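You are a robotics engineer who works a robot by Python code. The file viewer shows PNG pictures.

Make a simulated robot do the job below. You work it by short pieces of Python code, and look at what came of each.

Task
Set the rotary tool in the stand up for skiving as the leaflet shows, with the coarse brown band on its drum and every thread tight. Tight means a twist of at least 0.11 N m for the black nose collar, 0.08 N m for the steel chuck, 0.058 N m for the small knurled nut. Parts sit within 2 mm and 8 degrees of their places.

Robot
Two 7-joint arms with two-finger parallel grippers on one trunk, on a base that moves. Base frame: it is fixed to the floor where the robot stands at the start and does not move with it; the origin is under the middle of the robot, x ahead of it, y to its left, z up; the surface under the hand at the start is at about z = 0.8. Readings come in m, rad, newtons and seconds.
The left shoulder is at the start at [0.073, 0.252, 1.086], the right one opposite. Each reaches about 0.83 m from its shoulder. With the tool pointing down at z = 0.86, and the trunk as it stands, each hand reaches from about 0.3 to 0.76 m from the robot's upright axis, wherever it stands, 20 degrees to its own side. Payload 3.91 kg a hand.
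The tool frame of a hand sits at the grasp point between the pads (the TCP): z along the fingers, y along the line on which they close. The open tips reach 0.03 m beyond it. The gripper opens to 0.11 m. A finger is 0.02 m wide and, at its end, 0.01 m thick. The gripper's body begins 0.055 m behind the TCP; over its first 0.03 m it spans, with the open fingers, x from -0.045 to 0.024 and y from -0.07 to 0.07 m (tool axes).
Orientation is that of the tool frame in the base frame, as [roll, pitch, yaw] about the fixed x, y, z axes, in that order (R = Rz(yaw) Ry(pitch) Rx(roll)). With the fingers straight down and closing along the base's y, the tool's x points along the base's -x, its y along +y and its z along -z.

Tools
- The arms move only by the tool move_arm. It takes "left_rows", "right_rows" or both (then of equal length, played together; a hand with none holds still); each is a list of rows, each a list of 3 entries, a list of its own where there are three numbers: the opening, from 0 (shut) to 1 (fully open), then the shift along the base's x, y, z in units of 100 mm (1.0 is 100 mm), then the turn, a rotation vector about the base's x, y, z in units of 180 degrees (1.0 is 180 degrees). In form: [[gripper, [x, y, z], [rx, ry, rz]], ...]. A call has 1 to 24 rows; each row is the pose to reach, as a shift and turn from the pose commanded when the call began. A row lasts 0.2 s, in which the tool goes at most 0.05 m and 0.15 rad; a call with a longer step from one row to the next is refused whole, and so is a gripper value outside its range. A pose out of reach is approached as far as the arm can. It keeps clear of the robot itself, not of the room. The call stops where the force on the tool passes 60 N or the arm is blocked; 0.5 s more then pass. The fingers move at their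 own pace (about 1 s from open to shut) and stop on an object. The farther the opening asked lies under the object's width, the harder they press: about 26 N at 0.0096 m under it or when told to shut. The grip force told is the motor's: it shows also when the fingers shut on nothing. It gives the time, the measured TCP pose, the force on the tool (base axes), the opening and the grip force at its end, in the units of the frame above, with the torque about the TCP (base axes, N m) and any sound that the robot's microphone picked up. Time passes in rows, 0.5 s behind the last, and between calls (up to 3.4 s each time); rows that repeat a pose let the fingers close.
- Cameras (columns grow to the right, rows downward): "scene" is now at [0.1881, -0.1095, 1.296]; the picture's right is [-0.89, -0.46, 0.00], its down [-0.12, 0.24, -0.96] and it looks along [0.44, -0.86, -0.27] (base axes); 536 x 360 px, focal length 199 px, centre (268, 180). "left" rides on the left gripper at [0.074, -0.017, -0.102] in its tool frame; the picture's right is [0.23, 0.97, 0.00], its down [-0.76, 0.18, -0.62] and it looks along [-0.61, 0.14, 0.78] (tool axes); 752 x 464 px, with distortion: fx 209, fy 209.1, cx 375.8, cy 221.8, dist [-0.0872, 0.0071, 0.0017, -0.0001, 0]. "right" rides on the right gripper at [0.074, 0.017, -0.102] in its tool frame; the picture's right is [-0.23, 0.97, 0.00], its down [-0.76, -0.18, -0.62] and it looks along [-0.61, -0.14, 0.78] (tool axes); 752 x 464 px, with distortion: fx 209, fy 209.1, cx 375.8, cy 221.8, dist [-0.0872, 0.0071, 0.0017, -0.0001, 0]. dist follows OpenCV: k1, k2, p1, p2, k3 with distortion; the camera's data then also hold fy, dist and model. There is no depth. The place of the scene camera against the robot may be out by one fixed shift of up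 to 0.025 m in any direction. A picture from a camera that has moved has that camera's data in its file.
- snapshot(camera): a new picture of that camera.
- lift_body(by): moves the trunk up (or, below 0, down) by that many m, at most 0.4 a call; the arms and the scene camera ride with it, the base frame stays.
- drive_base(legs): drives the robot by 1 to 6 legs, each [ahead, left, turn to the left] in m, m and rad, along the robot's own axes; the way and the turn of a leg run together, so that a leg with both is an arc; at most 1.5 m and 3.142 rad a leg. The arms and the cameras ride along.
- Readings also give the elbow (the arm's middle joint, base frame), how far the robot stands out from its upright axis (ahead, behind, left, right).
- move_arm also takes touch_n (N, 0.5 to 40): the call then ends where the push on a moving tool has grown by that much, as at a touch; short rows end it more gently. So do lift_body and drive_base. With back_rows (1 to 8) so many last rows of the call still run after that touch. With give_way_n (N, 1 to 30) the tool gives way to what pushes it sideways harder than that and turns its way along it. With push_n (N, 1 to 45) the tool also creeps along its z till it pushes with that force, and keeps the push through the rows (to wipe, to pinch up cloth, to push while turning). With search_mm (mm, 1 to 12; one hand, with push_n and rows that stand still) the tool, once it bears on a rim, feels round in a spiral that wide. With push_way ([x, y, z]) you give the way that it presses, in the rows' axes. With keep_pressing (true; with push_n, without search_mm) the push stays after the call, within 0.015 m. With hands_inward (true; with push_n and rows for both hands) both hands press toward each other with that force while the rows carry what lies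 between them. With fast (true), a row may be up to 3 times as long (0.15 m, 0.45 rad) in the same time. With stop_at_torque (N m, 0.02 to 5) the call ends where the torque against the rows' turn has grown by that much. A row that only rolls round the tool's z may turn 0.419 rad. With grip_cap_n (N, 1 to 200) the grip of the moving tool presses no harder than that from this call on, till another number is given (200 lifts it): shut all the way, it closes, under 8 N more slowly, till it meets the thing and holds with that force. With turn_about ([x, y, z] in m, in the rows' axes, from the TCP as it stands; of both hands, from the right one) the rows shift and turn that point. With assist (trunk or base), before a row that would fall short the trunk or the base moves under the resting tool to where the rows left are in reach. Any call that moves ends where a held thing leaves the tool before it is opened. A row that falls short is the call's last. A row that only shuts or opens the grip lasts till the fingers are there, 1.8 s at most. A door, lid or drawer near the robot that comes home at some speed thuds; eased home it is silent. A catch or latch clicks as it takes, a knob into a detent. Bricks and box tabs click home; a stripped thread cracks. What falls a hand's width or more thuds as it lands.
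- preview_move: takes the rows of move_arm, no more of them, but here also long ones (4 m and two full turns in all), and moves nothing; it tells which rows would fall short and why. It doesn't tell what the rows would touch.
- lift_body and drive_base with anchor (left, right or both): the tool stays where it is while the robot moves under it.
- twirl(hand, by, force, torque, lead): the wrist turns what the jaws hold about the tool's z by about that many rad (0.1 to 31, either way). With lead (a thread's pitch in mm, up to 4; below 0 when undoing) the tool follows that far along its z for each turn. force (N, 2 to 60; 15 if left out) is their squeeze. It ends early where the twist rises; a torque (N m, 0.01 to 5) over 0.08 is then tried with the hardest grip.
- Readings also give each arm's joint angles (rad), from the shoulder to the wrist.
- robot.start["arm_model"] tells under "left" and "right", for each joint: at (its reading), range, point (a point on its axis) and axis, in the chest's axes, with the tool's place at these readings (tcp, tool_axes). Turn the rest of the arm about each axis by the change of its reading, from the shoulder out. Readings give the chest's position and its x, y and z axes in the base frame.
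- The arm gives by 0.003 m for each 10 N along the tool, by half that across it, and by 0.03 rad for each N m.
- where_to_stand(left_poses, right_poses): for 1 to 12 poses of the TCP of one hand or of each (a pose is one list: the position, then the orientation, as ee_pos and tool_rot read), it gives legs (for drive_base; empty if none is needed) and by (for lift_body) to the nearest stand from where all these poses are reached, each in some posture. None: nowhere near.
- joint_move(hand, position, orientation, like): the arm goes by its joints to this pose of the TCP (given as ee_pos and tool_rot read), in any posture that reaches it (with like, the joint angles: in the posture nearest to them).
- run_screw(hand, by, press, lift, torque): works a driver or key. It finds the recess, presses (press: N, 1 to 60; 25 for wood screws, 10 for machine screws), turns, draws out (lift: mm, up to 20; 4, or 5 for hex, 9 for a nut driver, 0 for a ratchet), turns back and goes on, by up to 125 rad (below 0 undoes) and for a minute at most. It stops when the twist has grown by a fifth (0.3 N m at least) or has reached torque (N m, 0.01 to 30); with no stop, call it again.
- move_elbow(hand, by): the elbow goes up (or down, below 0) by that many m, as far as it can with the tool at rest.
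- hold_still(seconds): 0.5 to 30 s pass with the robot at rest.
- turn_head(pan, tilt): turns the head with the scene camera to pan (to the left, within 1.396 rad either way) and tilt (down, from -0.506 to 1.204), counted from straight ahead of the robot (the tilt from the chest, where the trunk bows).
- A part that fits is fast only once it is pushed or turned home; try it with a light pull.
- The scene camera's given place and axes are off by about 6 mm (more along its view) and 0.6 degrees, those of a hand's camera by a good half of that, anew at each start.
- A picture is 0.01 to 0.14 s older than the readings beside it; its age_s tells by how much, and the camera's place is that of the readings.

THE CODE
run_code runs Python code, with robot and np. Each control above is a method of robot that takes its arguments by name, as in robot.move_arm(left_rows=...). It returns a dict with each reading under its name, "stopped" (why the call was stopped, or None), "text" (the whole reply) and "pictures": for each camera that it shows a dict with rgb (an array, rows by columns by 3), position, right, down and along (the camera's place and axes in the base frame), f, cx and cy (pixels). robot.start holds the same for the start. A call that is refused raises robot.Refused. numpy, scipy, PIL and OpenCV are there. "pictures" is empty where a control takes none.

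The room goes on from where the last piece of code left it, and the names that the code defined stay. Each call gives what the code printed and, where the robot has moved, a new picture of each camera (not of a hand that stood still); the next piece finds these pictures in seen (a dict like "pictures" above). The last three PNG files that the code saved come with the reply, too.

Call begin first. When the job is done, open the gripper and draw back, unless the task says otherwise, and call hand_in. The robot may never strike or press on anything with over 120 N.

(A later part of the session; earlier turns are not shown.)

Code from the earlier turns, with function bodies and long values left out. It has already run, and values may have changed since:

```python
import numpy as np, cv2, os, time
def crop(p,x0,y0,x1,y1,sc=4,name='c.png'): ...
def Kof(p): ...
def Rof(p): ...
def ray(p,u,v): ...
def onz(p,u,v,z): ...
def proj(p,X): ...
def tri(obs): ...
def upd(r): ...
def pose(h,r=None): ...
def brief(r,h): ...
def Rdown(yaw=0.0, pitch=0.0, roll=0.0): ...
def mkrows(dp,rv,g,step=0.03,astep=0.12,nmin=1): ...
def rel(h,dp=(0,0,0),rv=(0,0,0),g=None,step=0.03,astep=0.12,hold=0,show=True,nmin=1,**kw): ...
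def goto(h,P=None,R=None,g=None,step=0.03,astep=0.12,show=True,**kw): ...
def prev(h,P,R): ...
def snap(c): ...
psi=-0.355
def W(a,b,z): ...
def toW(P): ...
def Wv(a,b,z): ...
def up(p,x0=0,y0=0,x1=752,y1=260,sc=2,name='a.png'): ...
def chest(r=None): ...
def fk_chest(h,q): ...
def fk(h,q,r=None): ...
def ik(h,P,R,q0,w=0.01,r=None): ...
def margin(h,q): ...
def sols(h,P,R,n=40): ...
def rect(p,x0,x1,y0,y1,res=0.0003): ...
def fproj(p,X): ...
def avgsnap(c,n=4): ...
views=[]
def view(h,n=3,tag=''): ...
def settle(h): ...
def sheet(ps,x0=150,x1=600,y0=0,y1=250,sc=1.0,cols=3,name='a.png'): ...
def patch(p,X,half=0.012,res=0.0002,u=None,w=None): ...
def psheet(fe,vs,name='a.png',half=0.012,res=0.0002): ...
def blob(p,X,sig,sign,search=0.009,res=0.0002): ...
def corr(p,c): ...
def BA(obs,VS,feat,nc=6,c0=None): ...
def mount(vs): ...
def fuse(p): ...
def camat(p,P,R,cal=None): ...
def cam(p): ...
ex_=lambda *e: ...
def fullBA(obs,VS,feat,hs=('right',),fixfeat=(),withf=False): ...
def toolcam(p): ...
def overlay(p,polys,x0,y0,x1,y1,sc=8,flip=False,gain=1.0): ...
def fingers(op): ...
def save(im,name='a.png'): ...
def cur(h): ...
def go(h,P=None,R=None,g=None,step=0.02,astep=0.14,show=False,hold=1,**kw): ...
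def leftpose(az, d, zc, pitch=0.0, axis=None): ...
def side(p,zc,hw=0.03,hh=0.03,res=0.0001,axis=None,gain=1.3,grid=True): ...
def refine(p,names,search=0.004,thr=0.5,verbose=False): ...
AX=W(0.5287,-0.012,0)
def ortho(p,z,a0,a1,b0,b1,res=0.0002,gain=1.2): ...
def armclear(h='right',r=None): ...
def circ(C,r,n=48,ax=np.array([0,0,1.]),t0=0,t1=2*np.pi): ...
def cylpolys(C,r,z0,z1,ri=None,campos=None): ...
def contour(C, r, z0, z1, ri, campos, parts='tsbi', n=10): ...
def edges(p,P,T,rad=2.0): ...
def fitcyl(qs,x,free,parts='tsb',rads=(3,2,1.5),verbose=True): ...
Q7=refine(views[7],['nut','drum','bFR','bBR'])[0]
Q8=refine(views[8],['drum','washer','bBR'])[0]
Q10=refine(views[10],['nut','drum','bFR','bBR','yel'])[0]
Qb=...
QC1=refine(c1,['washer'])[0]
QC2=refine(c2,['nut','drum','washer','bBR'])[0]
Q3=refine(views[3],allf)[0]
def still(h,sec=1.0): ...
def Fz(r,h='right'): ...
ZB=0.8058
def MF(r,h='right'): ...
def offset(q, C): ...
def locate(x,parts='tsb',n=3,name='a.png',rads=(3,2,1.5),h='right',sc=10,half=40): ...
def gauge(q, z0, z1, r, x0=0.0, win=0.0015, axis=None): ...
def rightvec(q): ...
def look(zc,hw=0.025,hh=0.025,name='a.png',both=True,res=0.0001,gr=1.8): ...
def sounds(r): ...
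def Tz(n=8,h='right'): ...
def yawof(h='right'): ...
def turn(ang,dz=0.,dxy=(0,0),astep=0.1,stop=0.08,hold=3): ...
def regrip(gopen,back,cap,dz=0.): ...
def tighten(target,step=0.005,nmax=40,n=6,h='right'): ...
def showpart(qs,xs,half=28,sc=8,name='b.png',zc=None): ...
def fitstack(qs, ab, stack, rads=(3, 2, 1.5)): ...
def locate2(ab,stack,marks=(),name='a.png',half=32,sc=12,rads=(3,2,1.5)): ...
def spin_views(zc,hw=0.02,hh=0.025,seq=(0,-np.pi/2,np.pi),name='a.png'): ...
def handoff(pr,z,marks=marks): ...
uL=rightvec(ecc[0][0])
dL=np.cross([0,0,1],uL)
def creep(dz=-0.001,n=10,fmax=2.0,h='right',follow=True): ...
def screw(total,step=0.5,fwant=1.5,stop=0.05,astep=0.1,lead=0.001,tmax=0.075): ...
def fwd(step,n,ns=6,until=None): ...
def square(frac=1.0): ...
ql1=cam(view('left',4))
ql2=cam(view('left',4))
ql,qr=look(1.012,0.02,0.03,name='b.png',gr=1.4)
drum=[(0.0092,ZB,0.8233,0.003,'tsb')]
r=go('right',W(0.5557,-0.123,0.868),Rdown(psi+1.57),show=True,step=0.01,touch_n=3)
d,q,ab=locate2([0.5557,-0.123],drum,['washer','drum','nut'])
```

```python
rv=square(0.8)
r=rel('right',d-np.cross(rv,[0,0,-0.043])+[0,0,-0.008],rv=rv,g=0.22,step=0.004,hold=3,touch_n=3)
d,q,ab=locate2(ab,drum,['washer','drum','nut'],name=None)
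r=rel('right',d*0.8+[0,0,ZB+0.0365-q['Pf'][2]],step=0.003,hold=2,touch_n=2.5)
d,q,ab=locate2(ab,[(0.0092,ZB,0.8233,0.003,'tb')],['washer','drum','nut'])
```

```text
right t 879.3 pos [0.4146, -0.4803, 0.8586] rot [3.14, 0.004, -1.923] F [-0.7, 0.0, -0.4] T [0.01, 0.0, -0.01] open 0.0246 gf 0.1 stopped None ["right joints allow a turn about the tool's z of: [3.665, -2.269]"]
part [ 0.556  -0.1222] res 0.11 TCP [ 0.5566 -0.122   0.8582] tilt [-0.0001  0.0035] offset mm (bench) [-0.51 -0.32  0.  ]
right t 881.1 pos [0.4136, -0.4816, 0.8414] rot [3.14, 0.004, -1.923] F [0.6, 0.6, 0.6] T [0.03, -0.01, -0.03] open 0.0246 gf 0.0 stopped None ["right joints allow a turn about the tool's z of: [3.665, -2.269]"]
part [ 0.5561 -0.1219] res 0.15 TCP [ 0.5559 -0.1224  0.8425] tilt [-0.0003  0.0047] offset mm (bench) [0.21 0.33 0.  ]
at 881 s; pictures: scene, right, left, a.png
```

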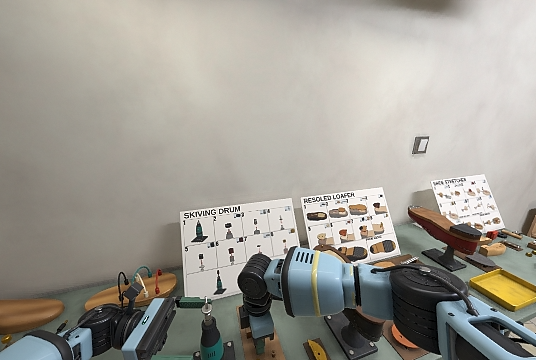

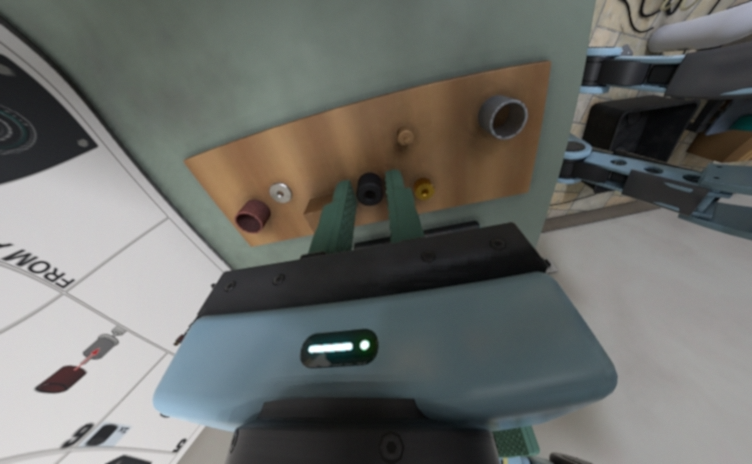

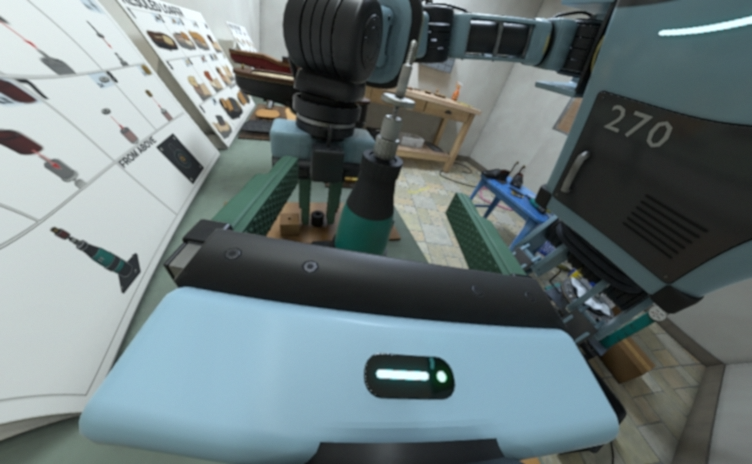

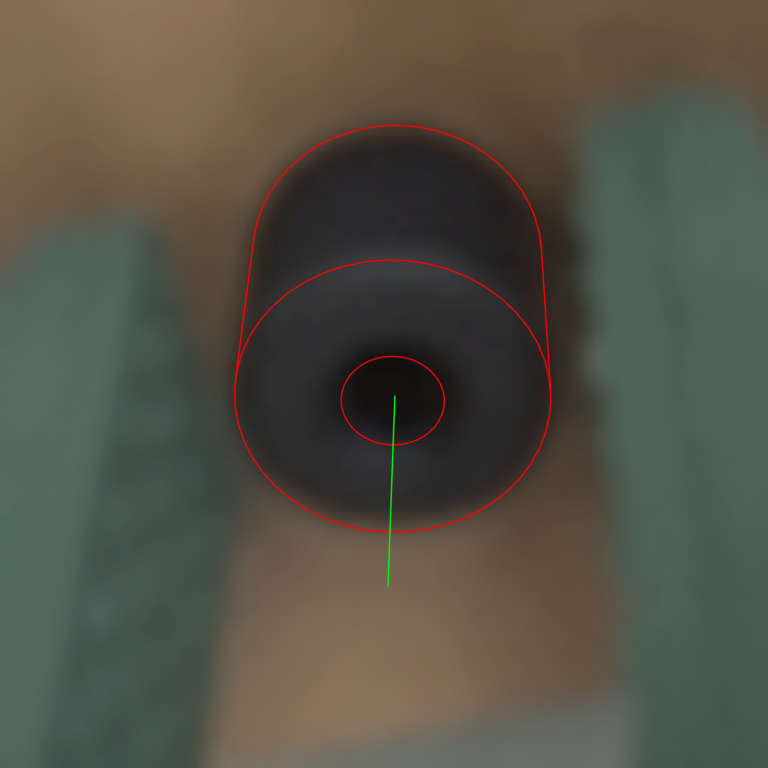

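```python
r=rel('right',g=0.0,hold=4,grip_cap_n=14);print(MF(r))
r=rel('right',(0,0,0.04),step=0.01,touch_n=4)
r=go('right',W(0.556,-0.123,1.11),Rdown(psi+1.57),step=0.025)
r=rel('left',(0,0,0.010),step=0.01,hold=1,show=False)
r=go('right',AX+[0,0,1.095],Rdown(psi+2.84),step=0.015)
r=go('right',AX+[0,0,1.078],Rdown(psi+2.84),show=True,step=0.005,touch_n=2.5)
ql,qr=look(1.035,0.02,0.022,gr=1.6)
print('drum',gauge(ql,1.0425,1.046,0.009,0,0.002),'top',gauge(ql,1.024,1.03,0.002,0,0.001),'shaft',gauge(ql,1.008,1.018,0.003,0,0.001));d,q=handoff(views[-1],1.04,['bFR','bFL','bBR','bBL','nut','washer','yel'])
```

```text
right t 883.1 pos [0.4136, -0.4815, 0.8414] rot [3.14, 0.004, -1.923] F [0.2, -0.2, 0.0] T [-0.01, -0.01, -0.03] open 0.0182 gf 12.2 stopped None ["right joints allow a turn about the tool's z of: [3.665, -2.269]"]
[ 0.07 -0.04  0.14]
right t 885.1 pos [0.4147, -0.4816, 0.8814] rot [3.14, 0.004, -1.923] F [0.1, -0.2, -0.4] T [0.0, -0.01, -0.01] open 0.0182 gf 12.3 stopped None ["right joints allow a turn about the tool's z of: [3.665, -2.269]"]
right t 892.2 pos [0.4273, -0.3694, 1.0785] rot [3.138, 0.001, -0.655] F [-0.9, -0.2, 0.5] T [-0.02, 0.01, 0.01] open 0.0182 gf 12.1 stopped None ["right joints allow a turn about the tool's z of: [4.712, -1.222]"]
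drum [ -1.12  18.35 201.92 125.8 ] top [  0.12   3.15 152.04 146.68] shaft [-0.05  6.2  19.73 21.71]
yaw 2.84 7 TCP [ 0.5287 -0.013   1.0777] to axis mm [0.09 1.14 0.  ] along left-right 0.39 depth -1.08 tilt [-0.0036 -0.0013]
at 892 s; pictures: scene, right, left, a.png
```

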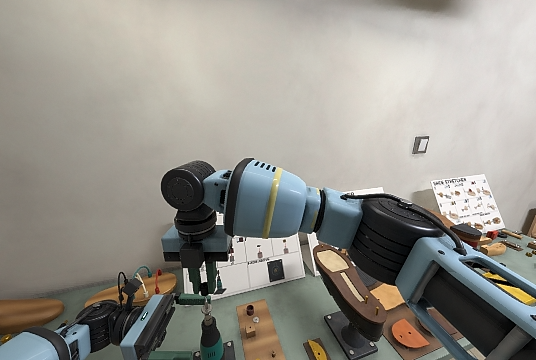

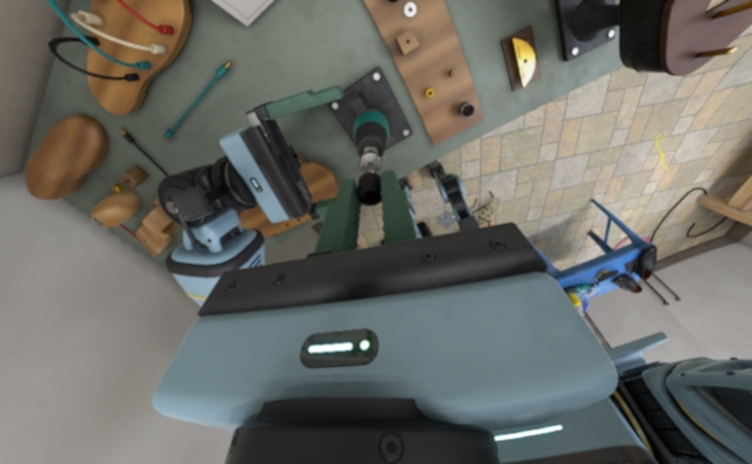

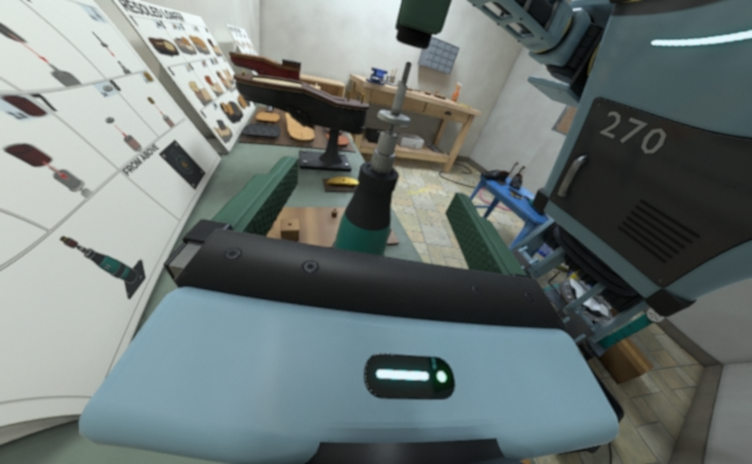

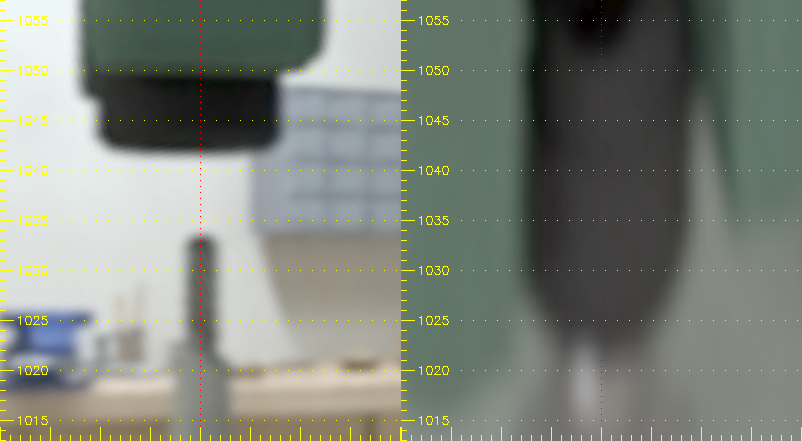

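```python
r=rel('right',uL*0.0012-dL*0.0009,hold=3,show=False)
ims=[]
for dy in (0,-np.pi/2,-np.pi/2):
    if dy: r=rel('right',rv=(0,0,dy),astep=0.3,hold=3,show=False)
    ql=cam(view('left',4));pr=view('right',4)
    print('drum',gauge(ql,1.0435,1.046,0.009,0,0.002),'top',gauge(ql,1.024,1.03,0.002,0,0.001));d,q=handoff(pr,1.04,['bFR','bFL','bBR','bBL','nut','washer','yel'])
    ims.append(side(q,1.02,0.02,0.05,0.0001,gain=1.6))
save(np.hstack(ims))
```

```text
drum [ -0.02  18.55 215.13 115.77] top [  0.15   3.1  151.04 143.09]
yaw 2.84 7 TCP [ 0.528  -0.0117  1.0776] to axis mm [ 0.84 -0.18  0.  ] along left-right -0.84 depth -0.18 tilt [-0.0038 -0.0012]
drum [  0.25  18.6  220.   119.16] top [  0.07   3.05 145.42 144.9 ]
yaw 1.27 5 TCP [ 0.5289 -0.011   1.0776] to axis mm [-0.04 -1.02  0.  ] along left-right -0.38 depth 0.94 tilt [-0.005   0.0027]
drum [  0.5   18.7  207.63 124.81] top [  0.18   3.15 155.44 150.17]
yaw -0.30 5 TCP [ 0.5289 -0.0113  1.0772] to axis mm [-0.26 -0.94  0.  ] along left-right -0.15 depth 0.96 tilt [0.0047 0.0056]
at 897 s; pictures: scene, right, a.png
```

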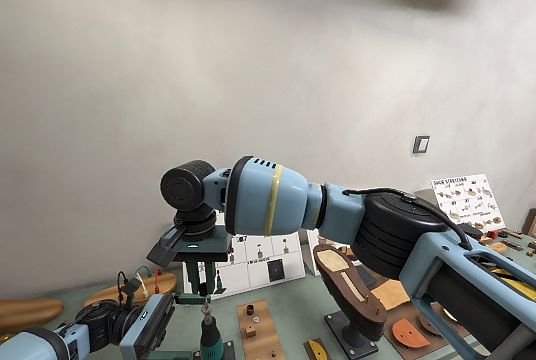

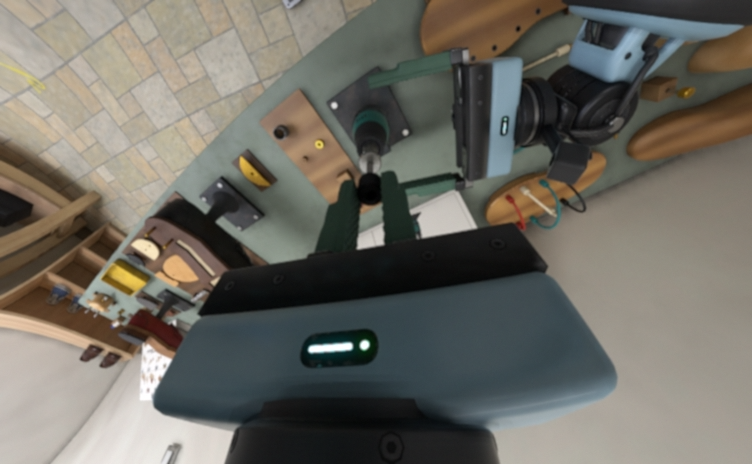

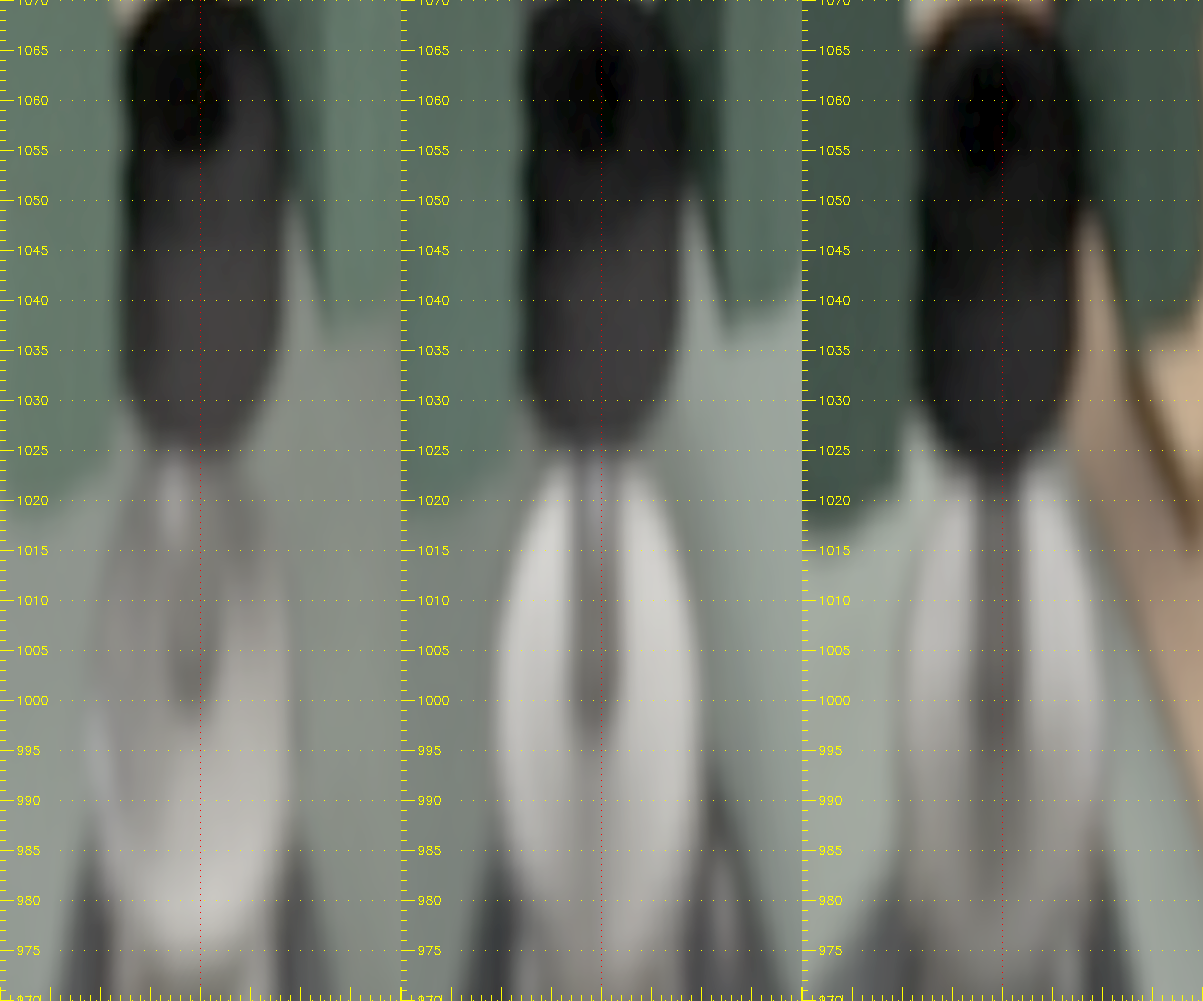

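```python
r=rel('right',-uL*0.0003+dL*0.0008+[0,0,-0.006],step=0.003,hold=2,touch_n=2,show=False)
r=creep(-0.002,n=6,fmax=1.5)
if MF(r)[2]<1.5: r=creep(-0.001,n=24,fmax=2.5)
ql,qr=look(1.02,0.02,0.025,both=False)
```

```text
-2.0 [-0.01  0.15  0.22] [0.0, -0.04, -0.01] z 1.0697 1.0694  
-4.0 [ 0.14  0.04 -0.01] [0.0, 0.01, -0.01] z 1.069 1.0685  
-6.0 [ 0.01 -0.24 -0.21] [-0.02, -0.04, -0.03] z 1.0656 1.0654  
-8.0 [-0.01 -0.26 -0.2 ] [0.0, 0.0, 0.0] z 1.0641 1.0641  
-10.0 [ 0.07  0.13 -0.36] [0.01, 0.01, -0.04] z 1.0619 1.0615  
-12.0 [ 0.11 -0.01 -0.05] [-0.05, -0.01, 0.0] z 1.0591 1.06  
-1.0 [0.15 0.   0.11] [0.02, 0.02, -0.02] z 1.0585 1.0584  
-2.0 [ 0.19  0.35 -0.36] [-0.02, -0.02, -0.03] z 1.0575 1.0575  
-3.0 [ 0.27 -0.03 -0.1 ] [-0.01, 0.0, -0.03] z 1.0556 1.057  
-4.0 [0.16 0.19 0.85] [0.02, 0.0, -0.02] z 1.056 1.0555  
-5.0 [-0.07  0.48  0.61] [0.02, -0.02, 0.0] z 1.0541 1.0544  
-6.0 [-0.18  0.17  0.03] [-0.01, 0.01, -0.02] z 1.0529 1.0531  
-7.0 [-0.54  0.18  0.02] [0.0, 0.01, -0.02] z 1.0506 1.0526  
-8.0 [0.52 0.18 0.11] [0.03, -0.01, -0.03] z 1.0514 1.0516  
-9.0 [ 0.09  0.22 -0.15] [0.02, 0.02, 0.0] z 1.0513 1.05  
-10.0 [-0.43  0.8   0.57] [-0.02, 0.02, 0.01] z 1.0492 1.0492  
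-11.0 [-0.24  0.47  0.08] [-0.02, 0.03, -0.01] z 1.0486 1.0486  
-12.0 [-0.2   0.11 -0.19] [-0.01, -0.05, -0.04] z 1.048 1.047  
-13.0 [-0.26 -0.3  -0.23] [-0.04, -0.02, -0.04] z 1.0458 1.0464  
-14.0 [-0.21  0.32  0.02] [0.0, -0.01, -0.02] z 1.0459 1.0464  
-15.0 [ 0.13  0.25 -0.18] [-0.01, -0.02, 0.01] z 1.0453 1.0452  
-16.0 [-0.09  0.02 -0.38] [0.0, 0.0, 0.01] z 1.0438 1.0443  
-17.0 [0.86 1.15 0.5 ] [0.04, -0.02, 0.02] z 1.0432 1.0428  
-18.0 [0.21 0.32 0.51] [0.01, 0.04, -0.01] z 1.0418 1.0422  
-19.0 [0.03 0.23 0.05] [-0.01, 0.02, 0.0] z 1.0404 1.0412  
-20.0 [0.13 0.13 0.17] [0.02, -0.01, -0.02] z 1.039 1.0402  
-21.0 [ 0.39 -0.39  2.47] [-0.03, -0.02, -0.03] z 1.039 1.0403  
-22.0 [-0.13 -0.46  5.89] [-0.02, -0.03, 0.0] z 1.039 1.0395
at 929 s; pictures: scene, right, a.png
```

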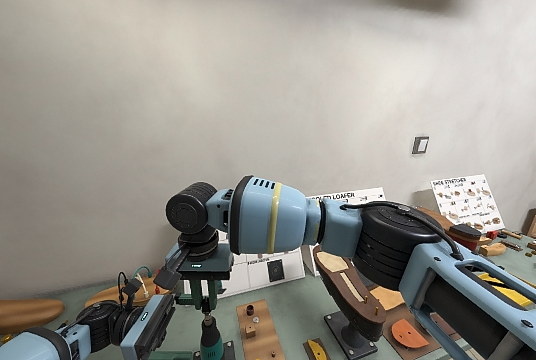

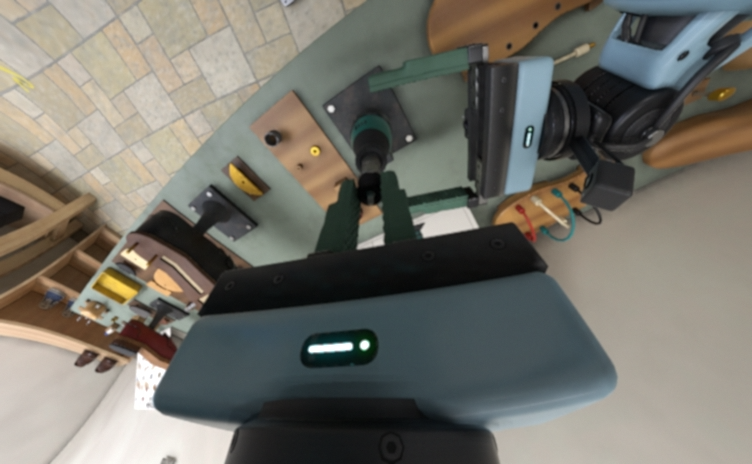

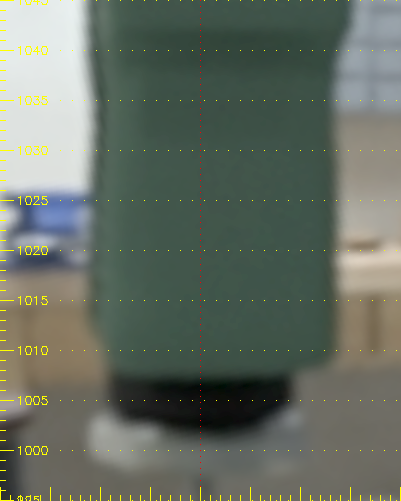

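```python
r=creep(-0.001,n=3,fmax=8.5)
for i in range(6):
    r=rel('right',(0,0,0.001),hold=4,show=False);print(MF(r),sounds(r))
    if MF(r)[2]<1.5: break
r=rel('right',g=0.3,hold=3,show=False);print(MF(r),sounds(r))
r=rel('right',(0,0,0.055),step=0.01)
ql,qr=look(1.015,0.02,0.025,gr=1.4)
print('drum',gauge(ql,1.008,1.018,0.009,0,0.002),'top',gauge(ql,1.024,1.03,0.002,0,0.001))
```

```text
-1.0 [ 0.45 -0.8   6.34] [-0.05, 0.01, 0.01] z 1.039 1.0404  
-2.0 [ 0.19 -0.88  7.78] [-0.08, 0.0, -0.02] z 1.0389 1.0395  
-3.0 [ 0.45 -0.65  9.7 ] [-0.06, -0.01, -0.01] z 1.0389 1.0392  
[-0.18 -0.46  8.06] []
[ 0.37 -0.68  7.81] []
[ 0.19 -0.65  6.04] []
[1.45 0.93 4.26] []
[1.62 1.63 2.  ] []
[ 0.56  0.49 -0.17] []
[0.1  0.13 0.09] []
right t 942.0 pos [0.4258, -0.3662, 1.0956] rot [3.134, -0.001, 2.488] F [0.4, 0.4, 0.0] T [0.01, 0.05, 0.0] open 0.033 gf 0.0 stopped None ["right joints allow a turn about the tool's z of: [1.571, -4.363]"]
drum [ 0.13 18.45 77.51 84.76] top [  0.05   3.4  114.84 155.2 ]
at 942 s; pictures: scene, right, a.png
```

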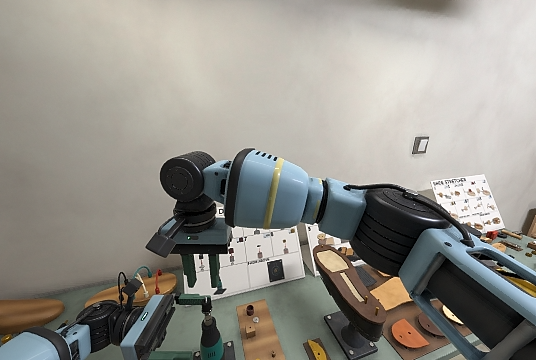

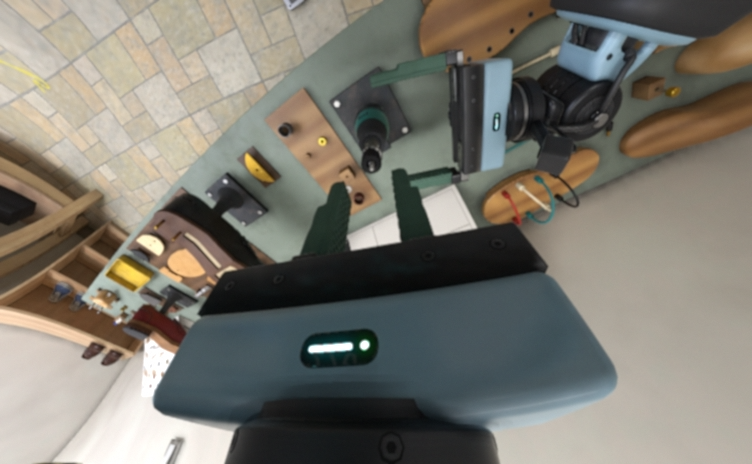

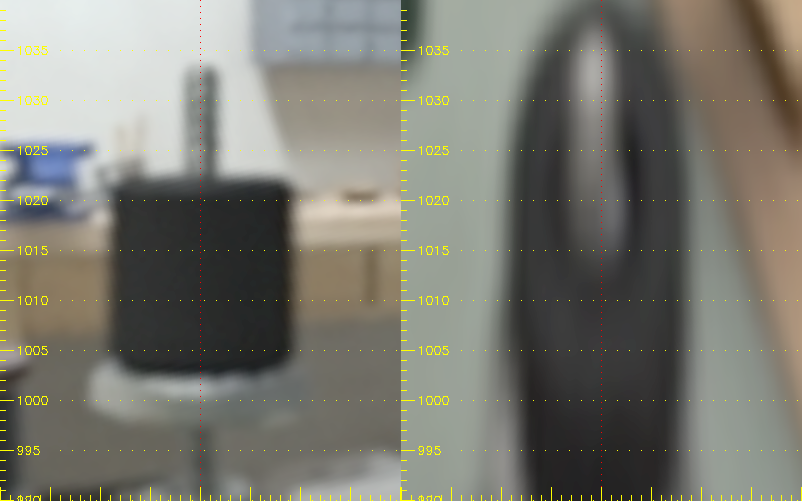

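```python
band=[(0.0109,ZB,0.8228,0.0094,'tsb')]
r=go('right',W(0.60,-0.121,1.10),Rdown(psi+1.57),g=0.31)
r=go('right',W(0.6547,-0.1212,0.90),Rdown(psi+1.57),step=0.025)
r=go('right',W(0.6547,-0.1212,0.862),Rdown(psi+1.57),show=True,step=0.01,touch_n=3);armclear()
d,q,ab=locate2([0.6547,-0.1212],band,['washer','nut'])
```

```text
right t 949.7 pos [0.5075, -0.5109, 0.8624] rot [-3.14, -0.001, -1.931] F [-0.1, 0.0, 0.3] T [0.0, 0.02, -0.01] open 0.0341 gf 0.1 stopped None ["right joints allow a turn about the tool's z of: [4.014, -1.92]"]
q [1.758, 0.052, -1.508, 0.552, 1.412, -1.414, -1.059] elbow [ 0.3752 -0.2393  1.1051] forearm axis to shoe axis 0.216
part [ 0.6552 -0.1209] res 0.20 TCP [ 0.6544 -0.1179  0.863 ] tilt [ 0.0019 -0.0026] offset mm (bench) [ 0.65 -2.95  0.  ]
at 950 s; pictures: scene, right, a.png
```

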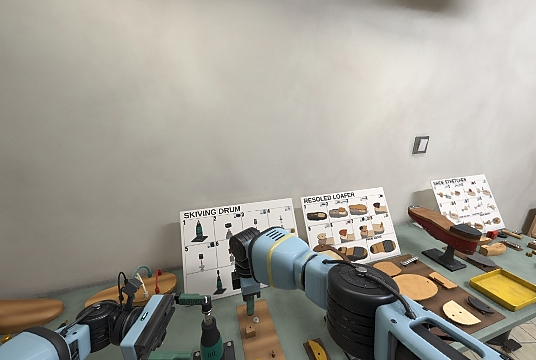

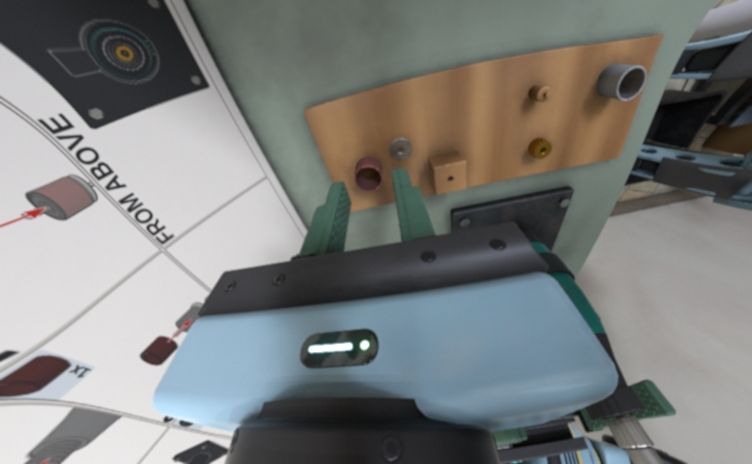

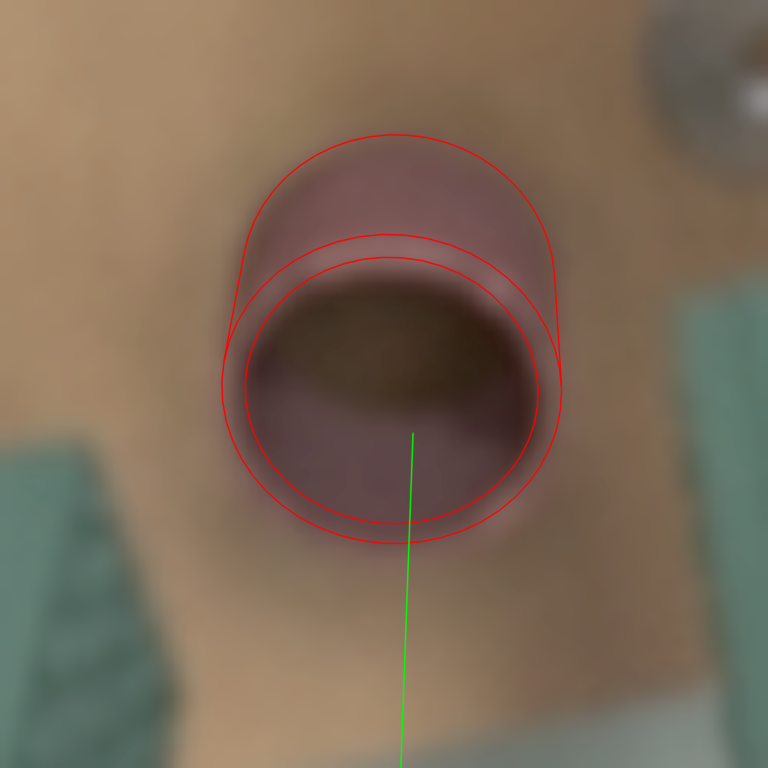

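```python
x=fitcyl([q,Q7,Q8,Q10,QC1,QC2,Q3,Qb],[0.655,-0.1208,0.0112,ZB,0.824,0.0097],[0,1,2,4],'tsb',rads=(1.5,1.5))
band=[(x[2],ZB,0.8238,0.0097,'tsb')]
r=rel('right',d*0.9,step=0.002,hold=3,show=False)
d,q,ab=locate2(ab,band,['washer','nut'],name=None,rads=(2,1.5))
r=rel('right',d*0.7+[0,0,ZB+0.0365-q['Pf'][2]],step=0.003,hold=3,touch_n=2.5)
d,q,ab=locate2(ab,band,['nut'],rads=(2,1.5))
```

```text
[ 0.655  -0.1211  0.0109  0.8058  0.8222  0.0097] med res 0.22
part [ 0.6552 -0.1218] res 0.43 TCP [ 0.6556 -0.1203  0.8634] tilt [ 0.0018 -0.0025] offset mm (bench) [-0.48 -1.38  0.  ]
right t 953.1 pos [0.5058, -0.5152, 0.8409] rot [-3.138, -0.001, -1.931] F [0.2, 0.0, 0.9] T [0.0, 0.01, 0.01] open 0.0341 gf 0.0 stopped None ["right joints allow a turn about the tool's z of: [4.014, -1.745]"]
part [ 0.6548 -0.1209] res 0.22 TCP [ 0.6547 -0.1215  0.8411] tilt [ 0.0027 -0.0032] offset mm (bench) [0.02 0.63 0.  ]
at 953 s; pictures: scene, right, a.png
```

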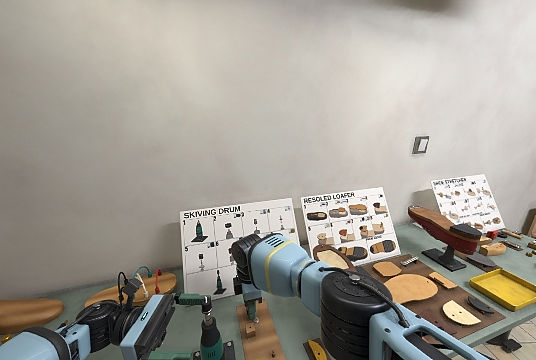

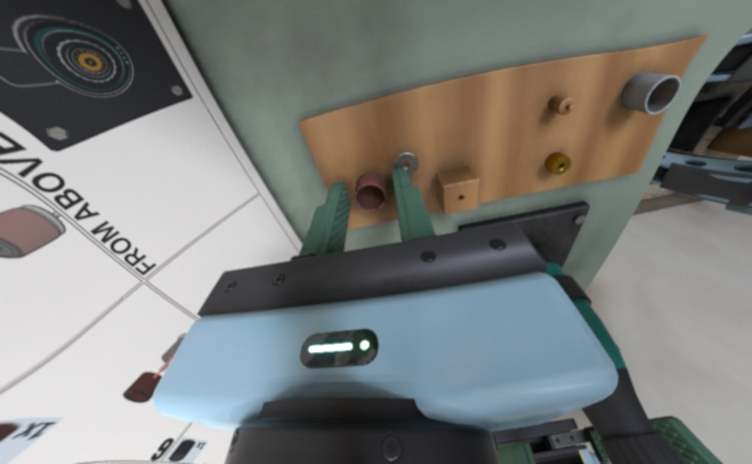

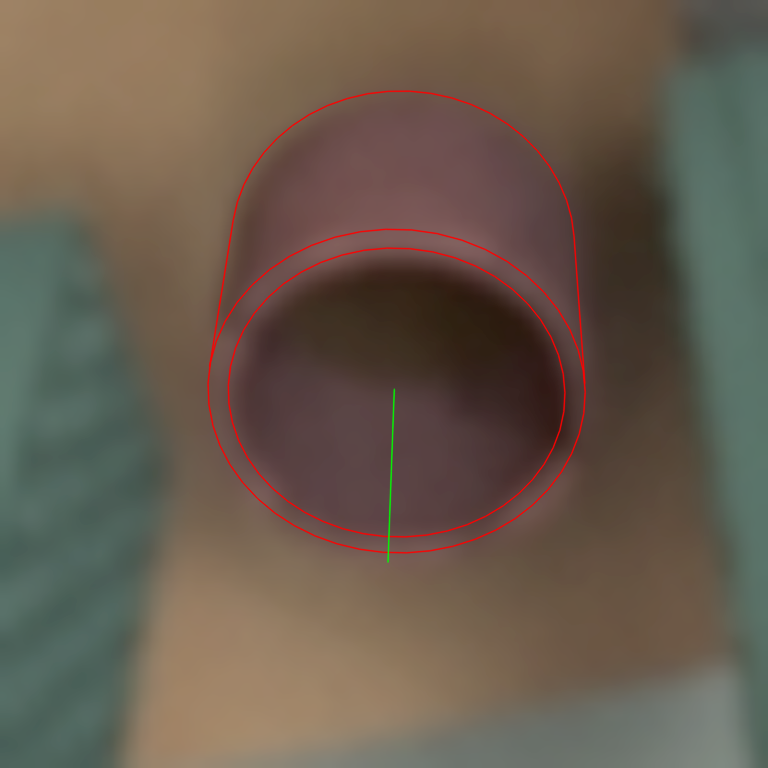

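```python
r=rel('right',Wv(0,0.0009,0),hold=2,show=False)
r=rel('right',g=0.0,hold=6,grip_cap_n=8);print(MF(r))
r=rel('right',(0,0,0.04),step=0.01,touch_n=4)
r=go('right',W(0.63,-0.121,1.11),Rdown(psi+1.57),step=0.025)
r=go('right',AX+[0,0,1.095],Rdown(psi+2.84),step=0.015)
r=go('right',AX+[0,0,1.076],Rdown(psi+2.84),show=True,step=0.005,touch_n=2.5)
marks=['bFR','bFL','bBR','bBL','nut','washer','yel']
ims=[];im2=[]
for dy in (0,-np.pi/2,-np.pi/2):
    if dy: r=rel('right',rv=(0,0,dy),astep=0.3,hold=3,show=False)
    ql=cam(view('left',4));pr=view('right',4)
    print('band',gauge(ql,1.0425,1.045,0.011,0,0.002),'top',gauge(ql,1.024,1.03,0.002,0,0.001));d,q=handoff(pr,1.04,marks)
    ims.append(side(q,1.03,0.02,0.04,0.0001,gain=1.6));im2.append(side(ql,1.038,0.02,0.025,0.0001,gain=1.4))
save(np.hstack(ims),'b.png');save(np.hstack(im2))
```

```text
right t 956.2 pos [0.5082, -0.5155, 0.8418] rot [3.137, 0.001, -1.931] F [-0.2, -0.1, -1.1] T [0.0, -0.02, 0.01] open 0.022 gf 6.7 stopped None ["right joints allow a turn about the tool's z of: [4.014, -1.745]"]
[-0.04 -0.06  0.01]
right t 958.2 pos [0.5075, -0.5142, 0.8814] rot [3.137, 0.001, -1.931] F [-0.6, 0.5, -0.2] T [0.03, 0.02, -0.01] open 0.022 gf 6.7 stopped None ["right joints allow a turn about the tool's z of: [4.014, -1.92]"]
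right t 965.0 pos [0.427, -0.3711, 1.0769] rot [-3.139, -0.002, -0.652] F [0.5, 0.7, 0.5] T [0.02, -0.03, 0.04] open 0.022 gf 6.5 stopped None ["right joints allow a turn about the tool's z of: [4.712, -1.222]"]
band [ -0.3   21.9  185.29 107.91] top [  0.15   3.2  140.94 159.93]
yaw 2.84 6 TCP [ 0.5287 -0.0143  1.076 ] to axis mm [-0.13  2.23  0.  ] along left-right 1.04 depth -1.98 tilt [0.0032 0.0022]
band [ -1.7   22.1  200.84 100.83] top [  0.15   3.1  155.11 152.62]
yaw 1.27 5 TCP [ 0.5299 -0.0138  1.0761] to axis mm [-1.3   1.66  0.  ] along left-right 1.86 depth -0.98 tilt [0.003  0.0023]
band [-1.97 21.95 56.66 39.17] top [  0.     3.2  143.93 162.04]
yaw -0.30 4 TCP [ 0.5296 -0.0142  1.0759] to axis mm [-0.92  2.09  0.  ] along left-right 1.69 depth -1.53 tilt [0.0002 0.0017]
at 969 s; pictures: scene, right, b.png, a.png
```

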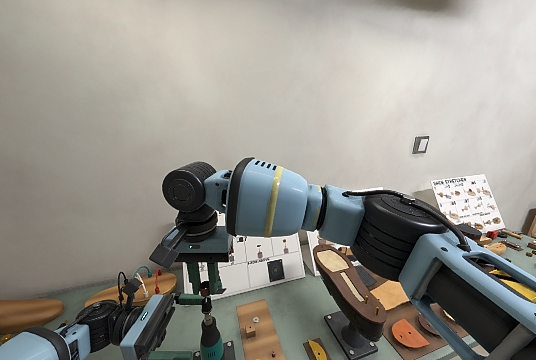

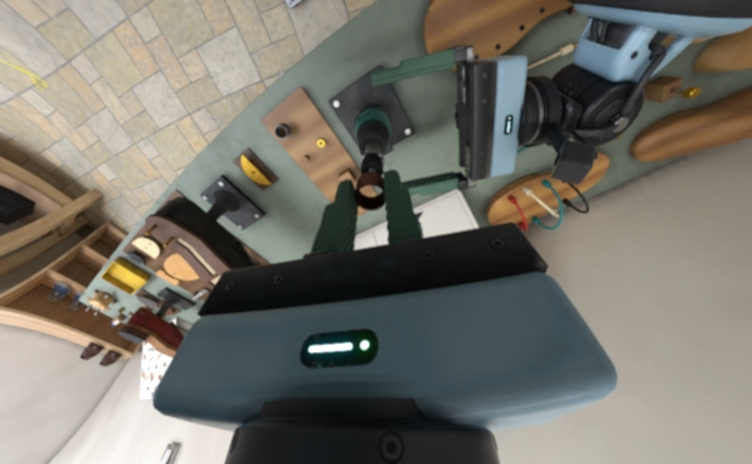

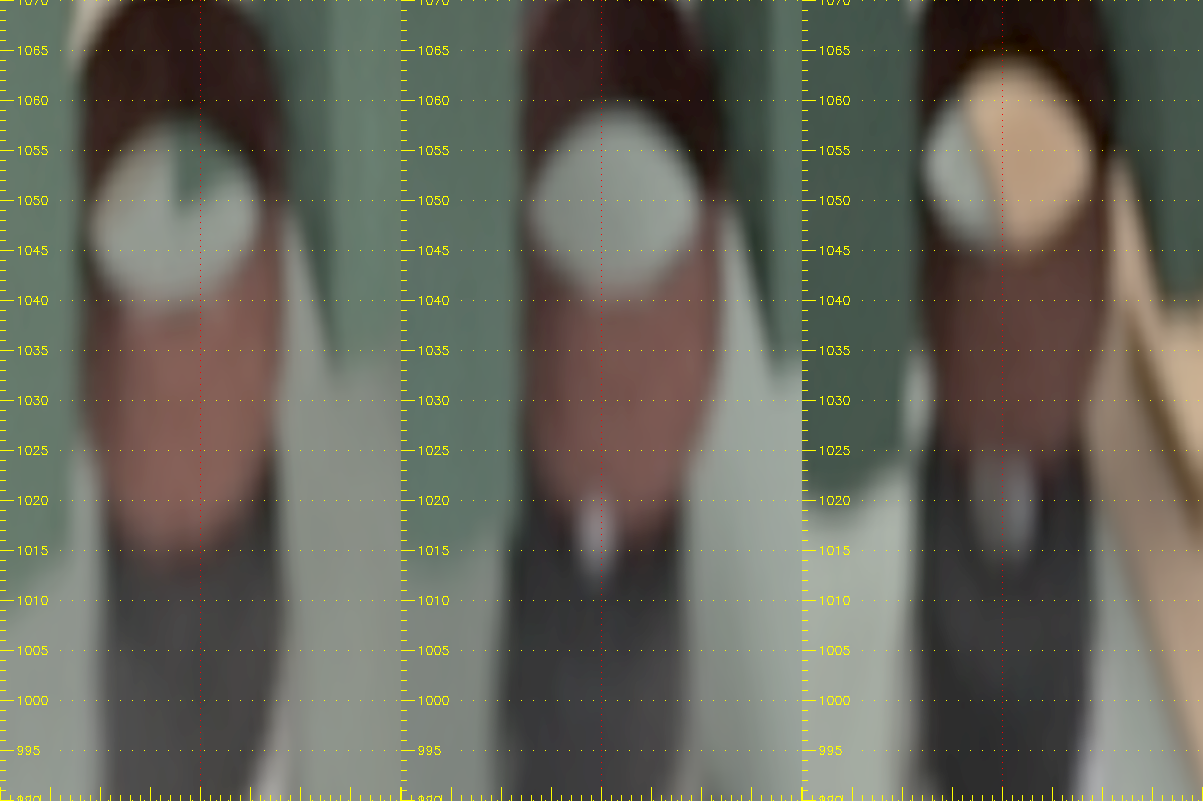

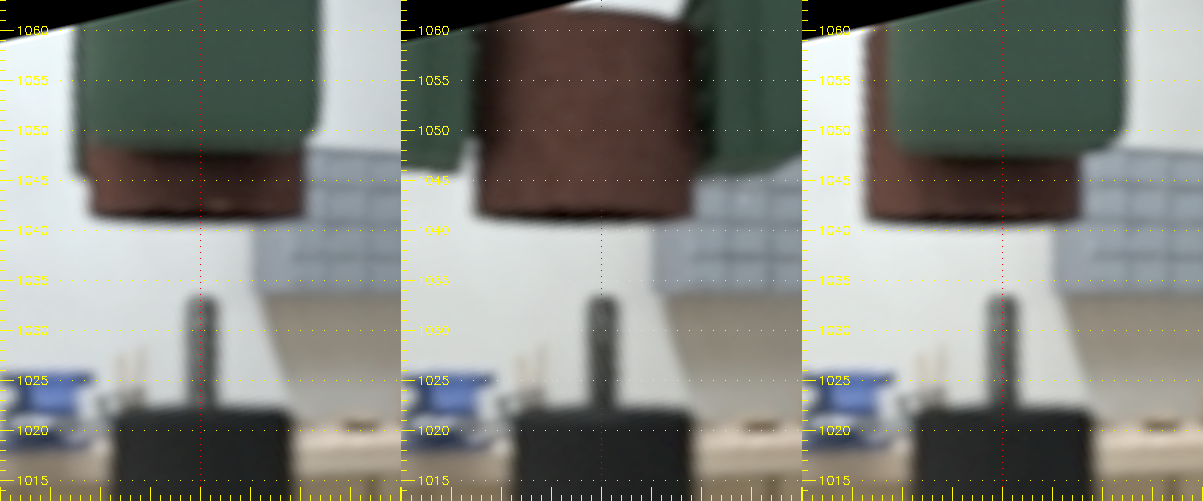

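```python
r=rel('right',uL*0.0028-dL*0.0013,step=0.002,hold=1,show=False)
r=rel('right',(0,0,-0.0165),step=0.003,hold=3,touch_n=2)
ql,qr=look(1.025,0.02,0.035,gr=1.7)
print('band',gauge(ql,1.0255,1.028,0.011,0,0.002),'drum',gauge(ql,1.01,1.018,0.0092,0,0.002));d,q=handoff(views[-1],1.025,marks)
```

```text
right t 971.5 pos [0.4266, -0.3664, 1.058] rot [3.139, -0.002, 2.489] F [-1.4, -0.5, 0.5] T [0.02, 0.0, 0.0] open 0.022 gf 6.8 stopped None ["right joints allow a turn about the tool's z of: [1.571, -4.363]"]
band [ -0.2   22.1  147.07  92.35] drum [ 0.1  18.5  77.23 84.94]
yaw -0.30 4 TCP [ 0.5278 -0.0119  1.0593] to axis mm [ 0.93 -0.12  0.  ] along left-right -0.90 depth -0.27 tilt [-0.0006  0.0019]
at 972 s; pictures: scene, right, a.png
```

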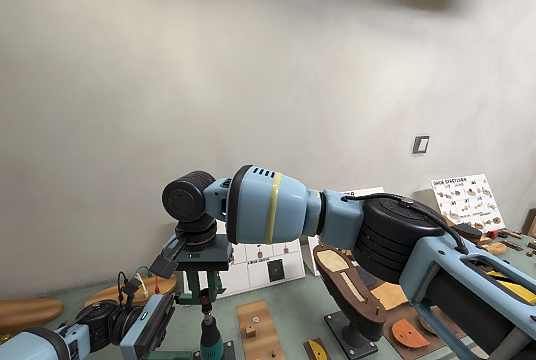

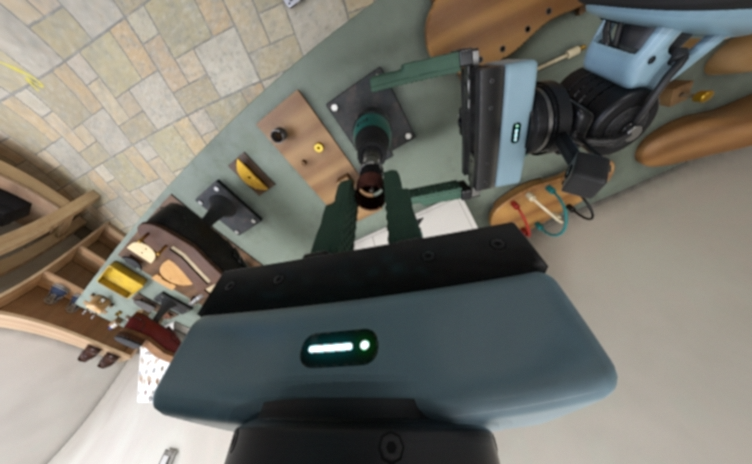

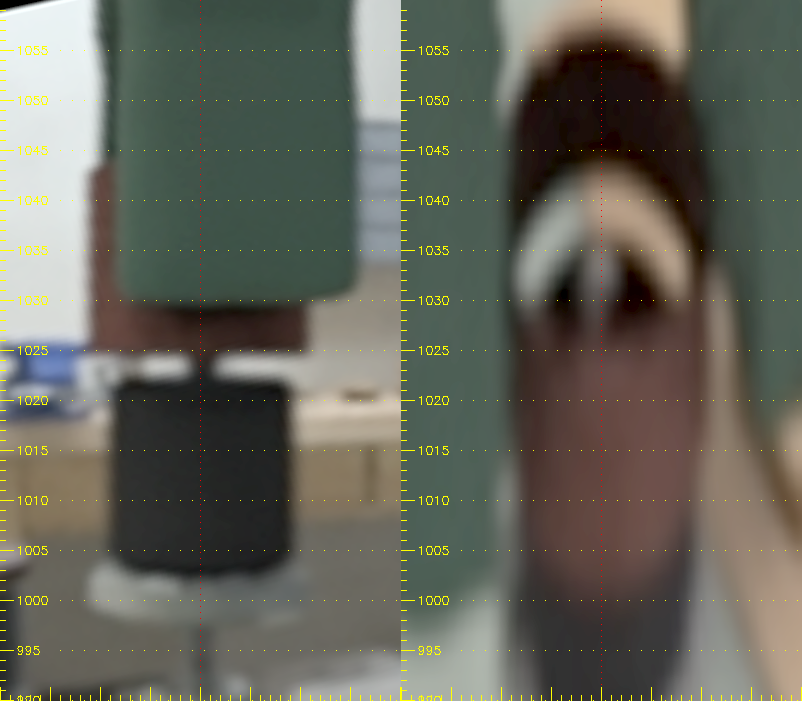

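```python
r=rel('right',uL*0.0003-dL*0.0003,hold=1,show=False)
r=creep(-0.001,n=26,fmax=2.5)
ql,qr=look(1.015,0.02,0.025,gr=1.7)
```

```text
-1.0 [0.07 0.14 0.1 ] [0.03, 0.01, 0.01] z 1.0582 1.0584  
-2.0 [0.1  0.42 0.  ] [-0.01, -0.02, 0.0] z 1.058 1.058  
-3.0 [0.16 0.22 0.12] [0.02, 0.01, 0.01] z 1.0574 1.057  
-4.0 [0.02 0.07 0.43] [0.03, 0.02, 0.0] z 1.0552 1.0555  
-5.0 [0.29 0.22 0.21] [-0.03, 0.04, -0.03] z 1.0545 1.0544  
-6.0 [-0.23 -0.1  -0.11] [0.02, -0.02, 0.0] z 1.0533 1.0538  
-7.0 [-0.06  0.34 -0.05] [0.01, -0.01, 0.04] z 1.0514 1.0523  
-8.0 [ 0.13  0.07 -0.17] [0.01, -0.02, -0.01] z 1.0511 1.0513  
-9.0 [-0.22 -0.34 -0.03] [-0.02, 0.0, 0.0] z 1.0512 1.0513  
-10.0 [ 0.   -0.09 -0.1 ] [-0.02, 0.02, 0.08] z 1.0495 1.0497  
-11.0 [-0.03  0.02  0.15] [0.02, 0.01, 0.01] z 1.0486 1.0493  
-12.0 [-0.23  0.04 -0.04] [-0.01, 0.04, -0.04] z 1.0471 1.047  
-13.0 [-0.29 -0.18 -0.13] [0.0, 0.0, -0.04] z 1.047 1.046  
-14.0 [-0.06 -0.09 -0.13] [-0.02, -0.04, 0.0] z 1.046 1.0449  
-15.0 [-0.15  0.03 -0.02] [0.02, 0.03, 0.01] z 1.0449 1.0439  
-16.0 [ 0.02 -0.26  0.14] [-0.04, 0.02, -0.01] z 1.0421 1.044  
-17.0 [ 0.08 -0.32  0.  ] [-0.01, -0.03, 0.01] z 1.0417 1.0423  
-18.0 [-0.04  0.07  0.43] [0.04, -0.02, -0.02] z 1.0407 1.0414  
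-19.0 [ 0.    0.14 -0.18] [-0.01, 0.03, -0.05] z 1.0404 1.0393  
-20.0 [ 0.01  0.14 -0.03] [-0.02, -0.06, -0.02] z 1.0393 1.0383  
-21.0 [-0.07 -0.22  2.43] [0.02, 0.0, -0.03] z 1.0393 1.0384  
-22.0 [-0.04 -0.02  4.36] [0.05, 0.05, -0.02] z 1.0392 1.0385
at 996 s; pictures: scene, right, a.png
```

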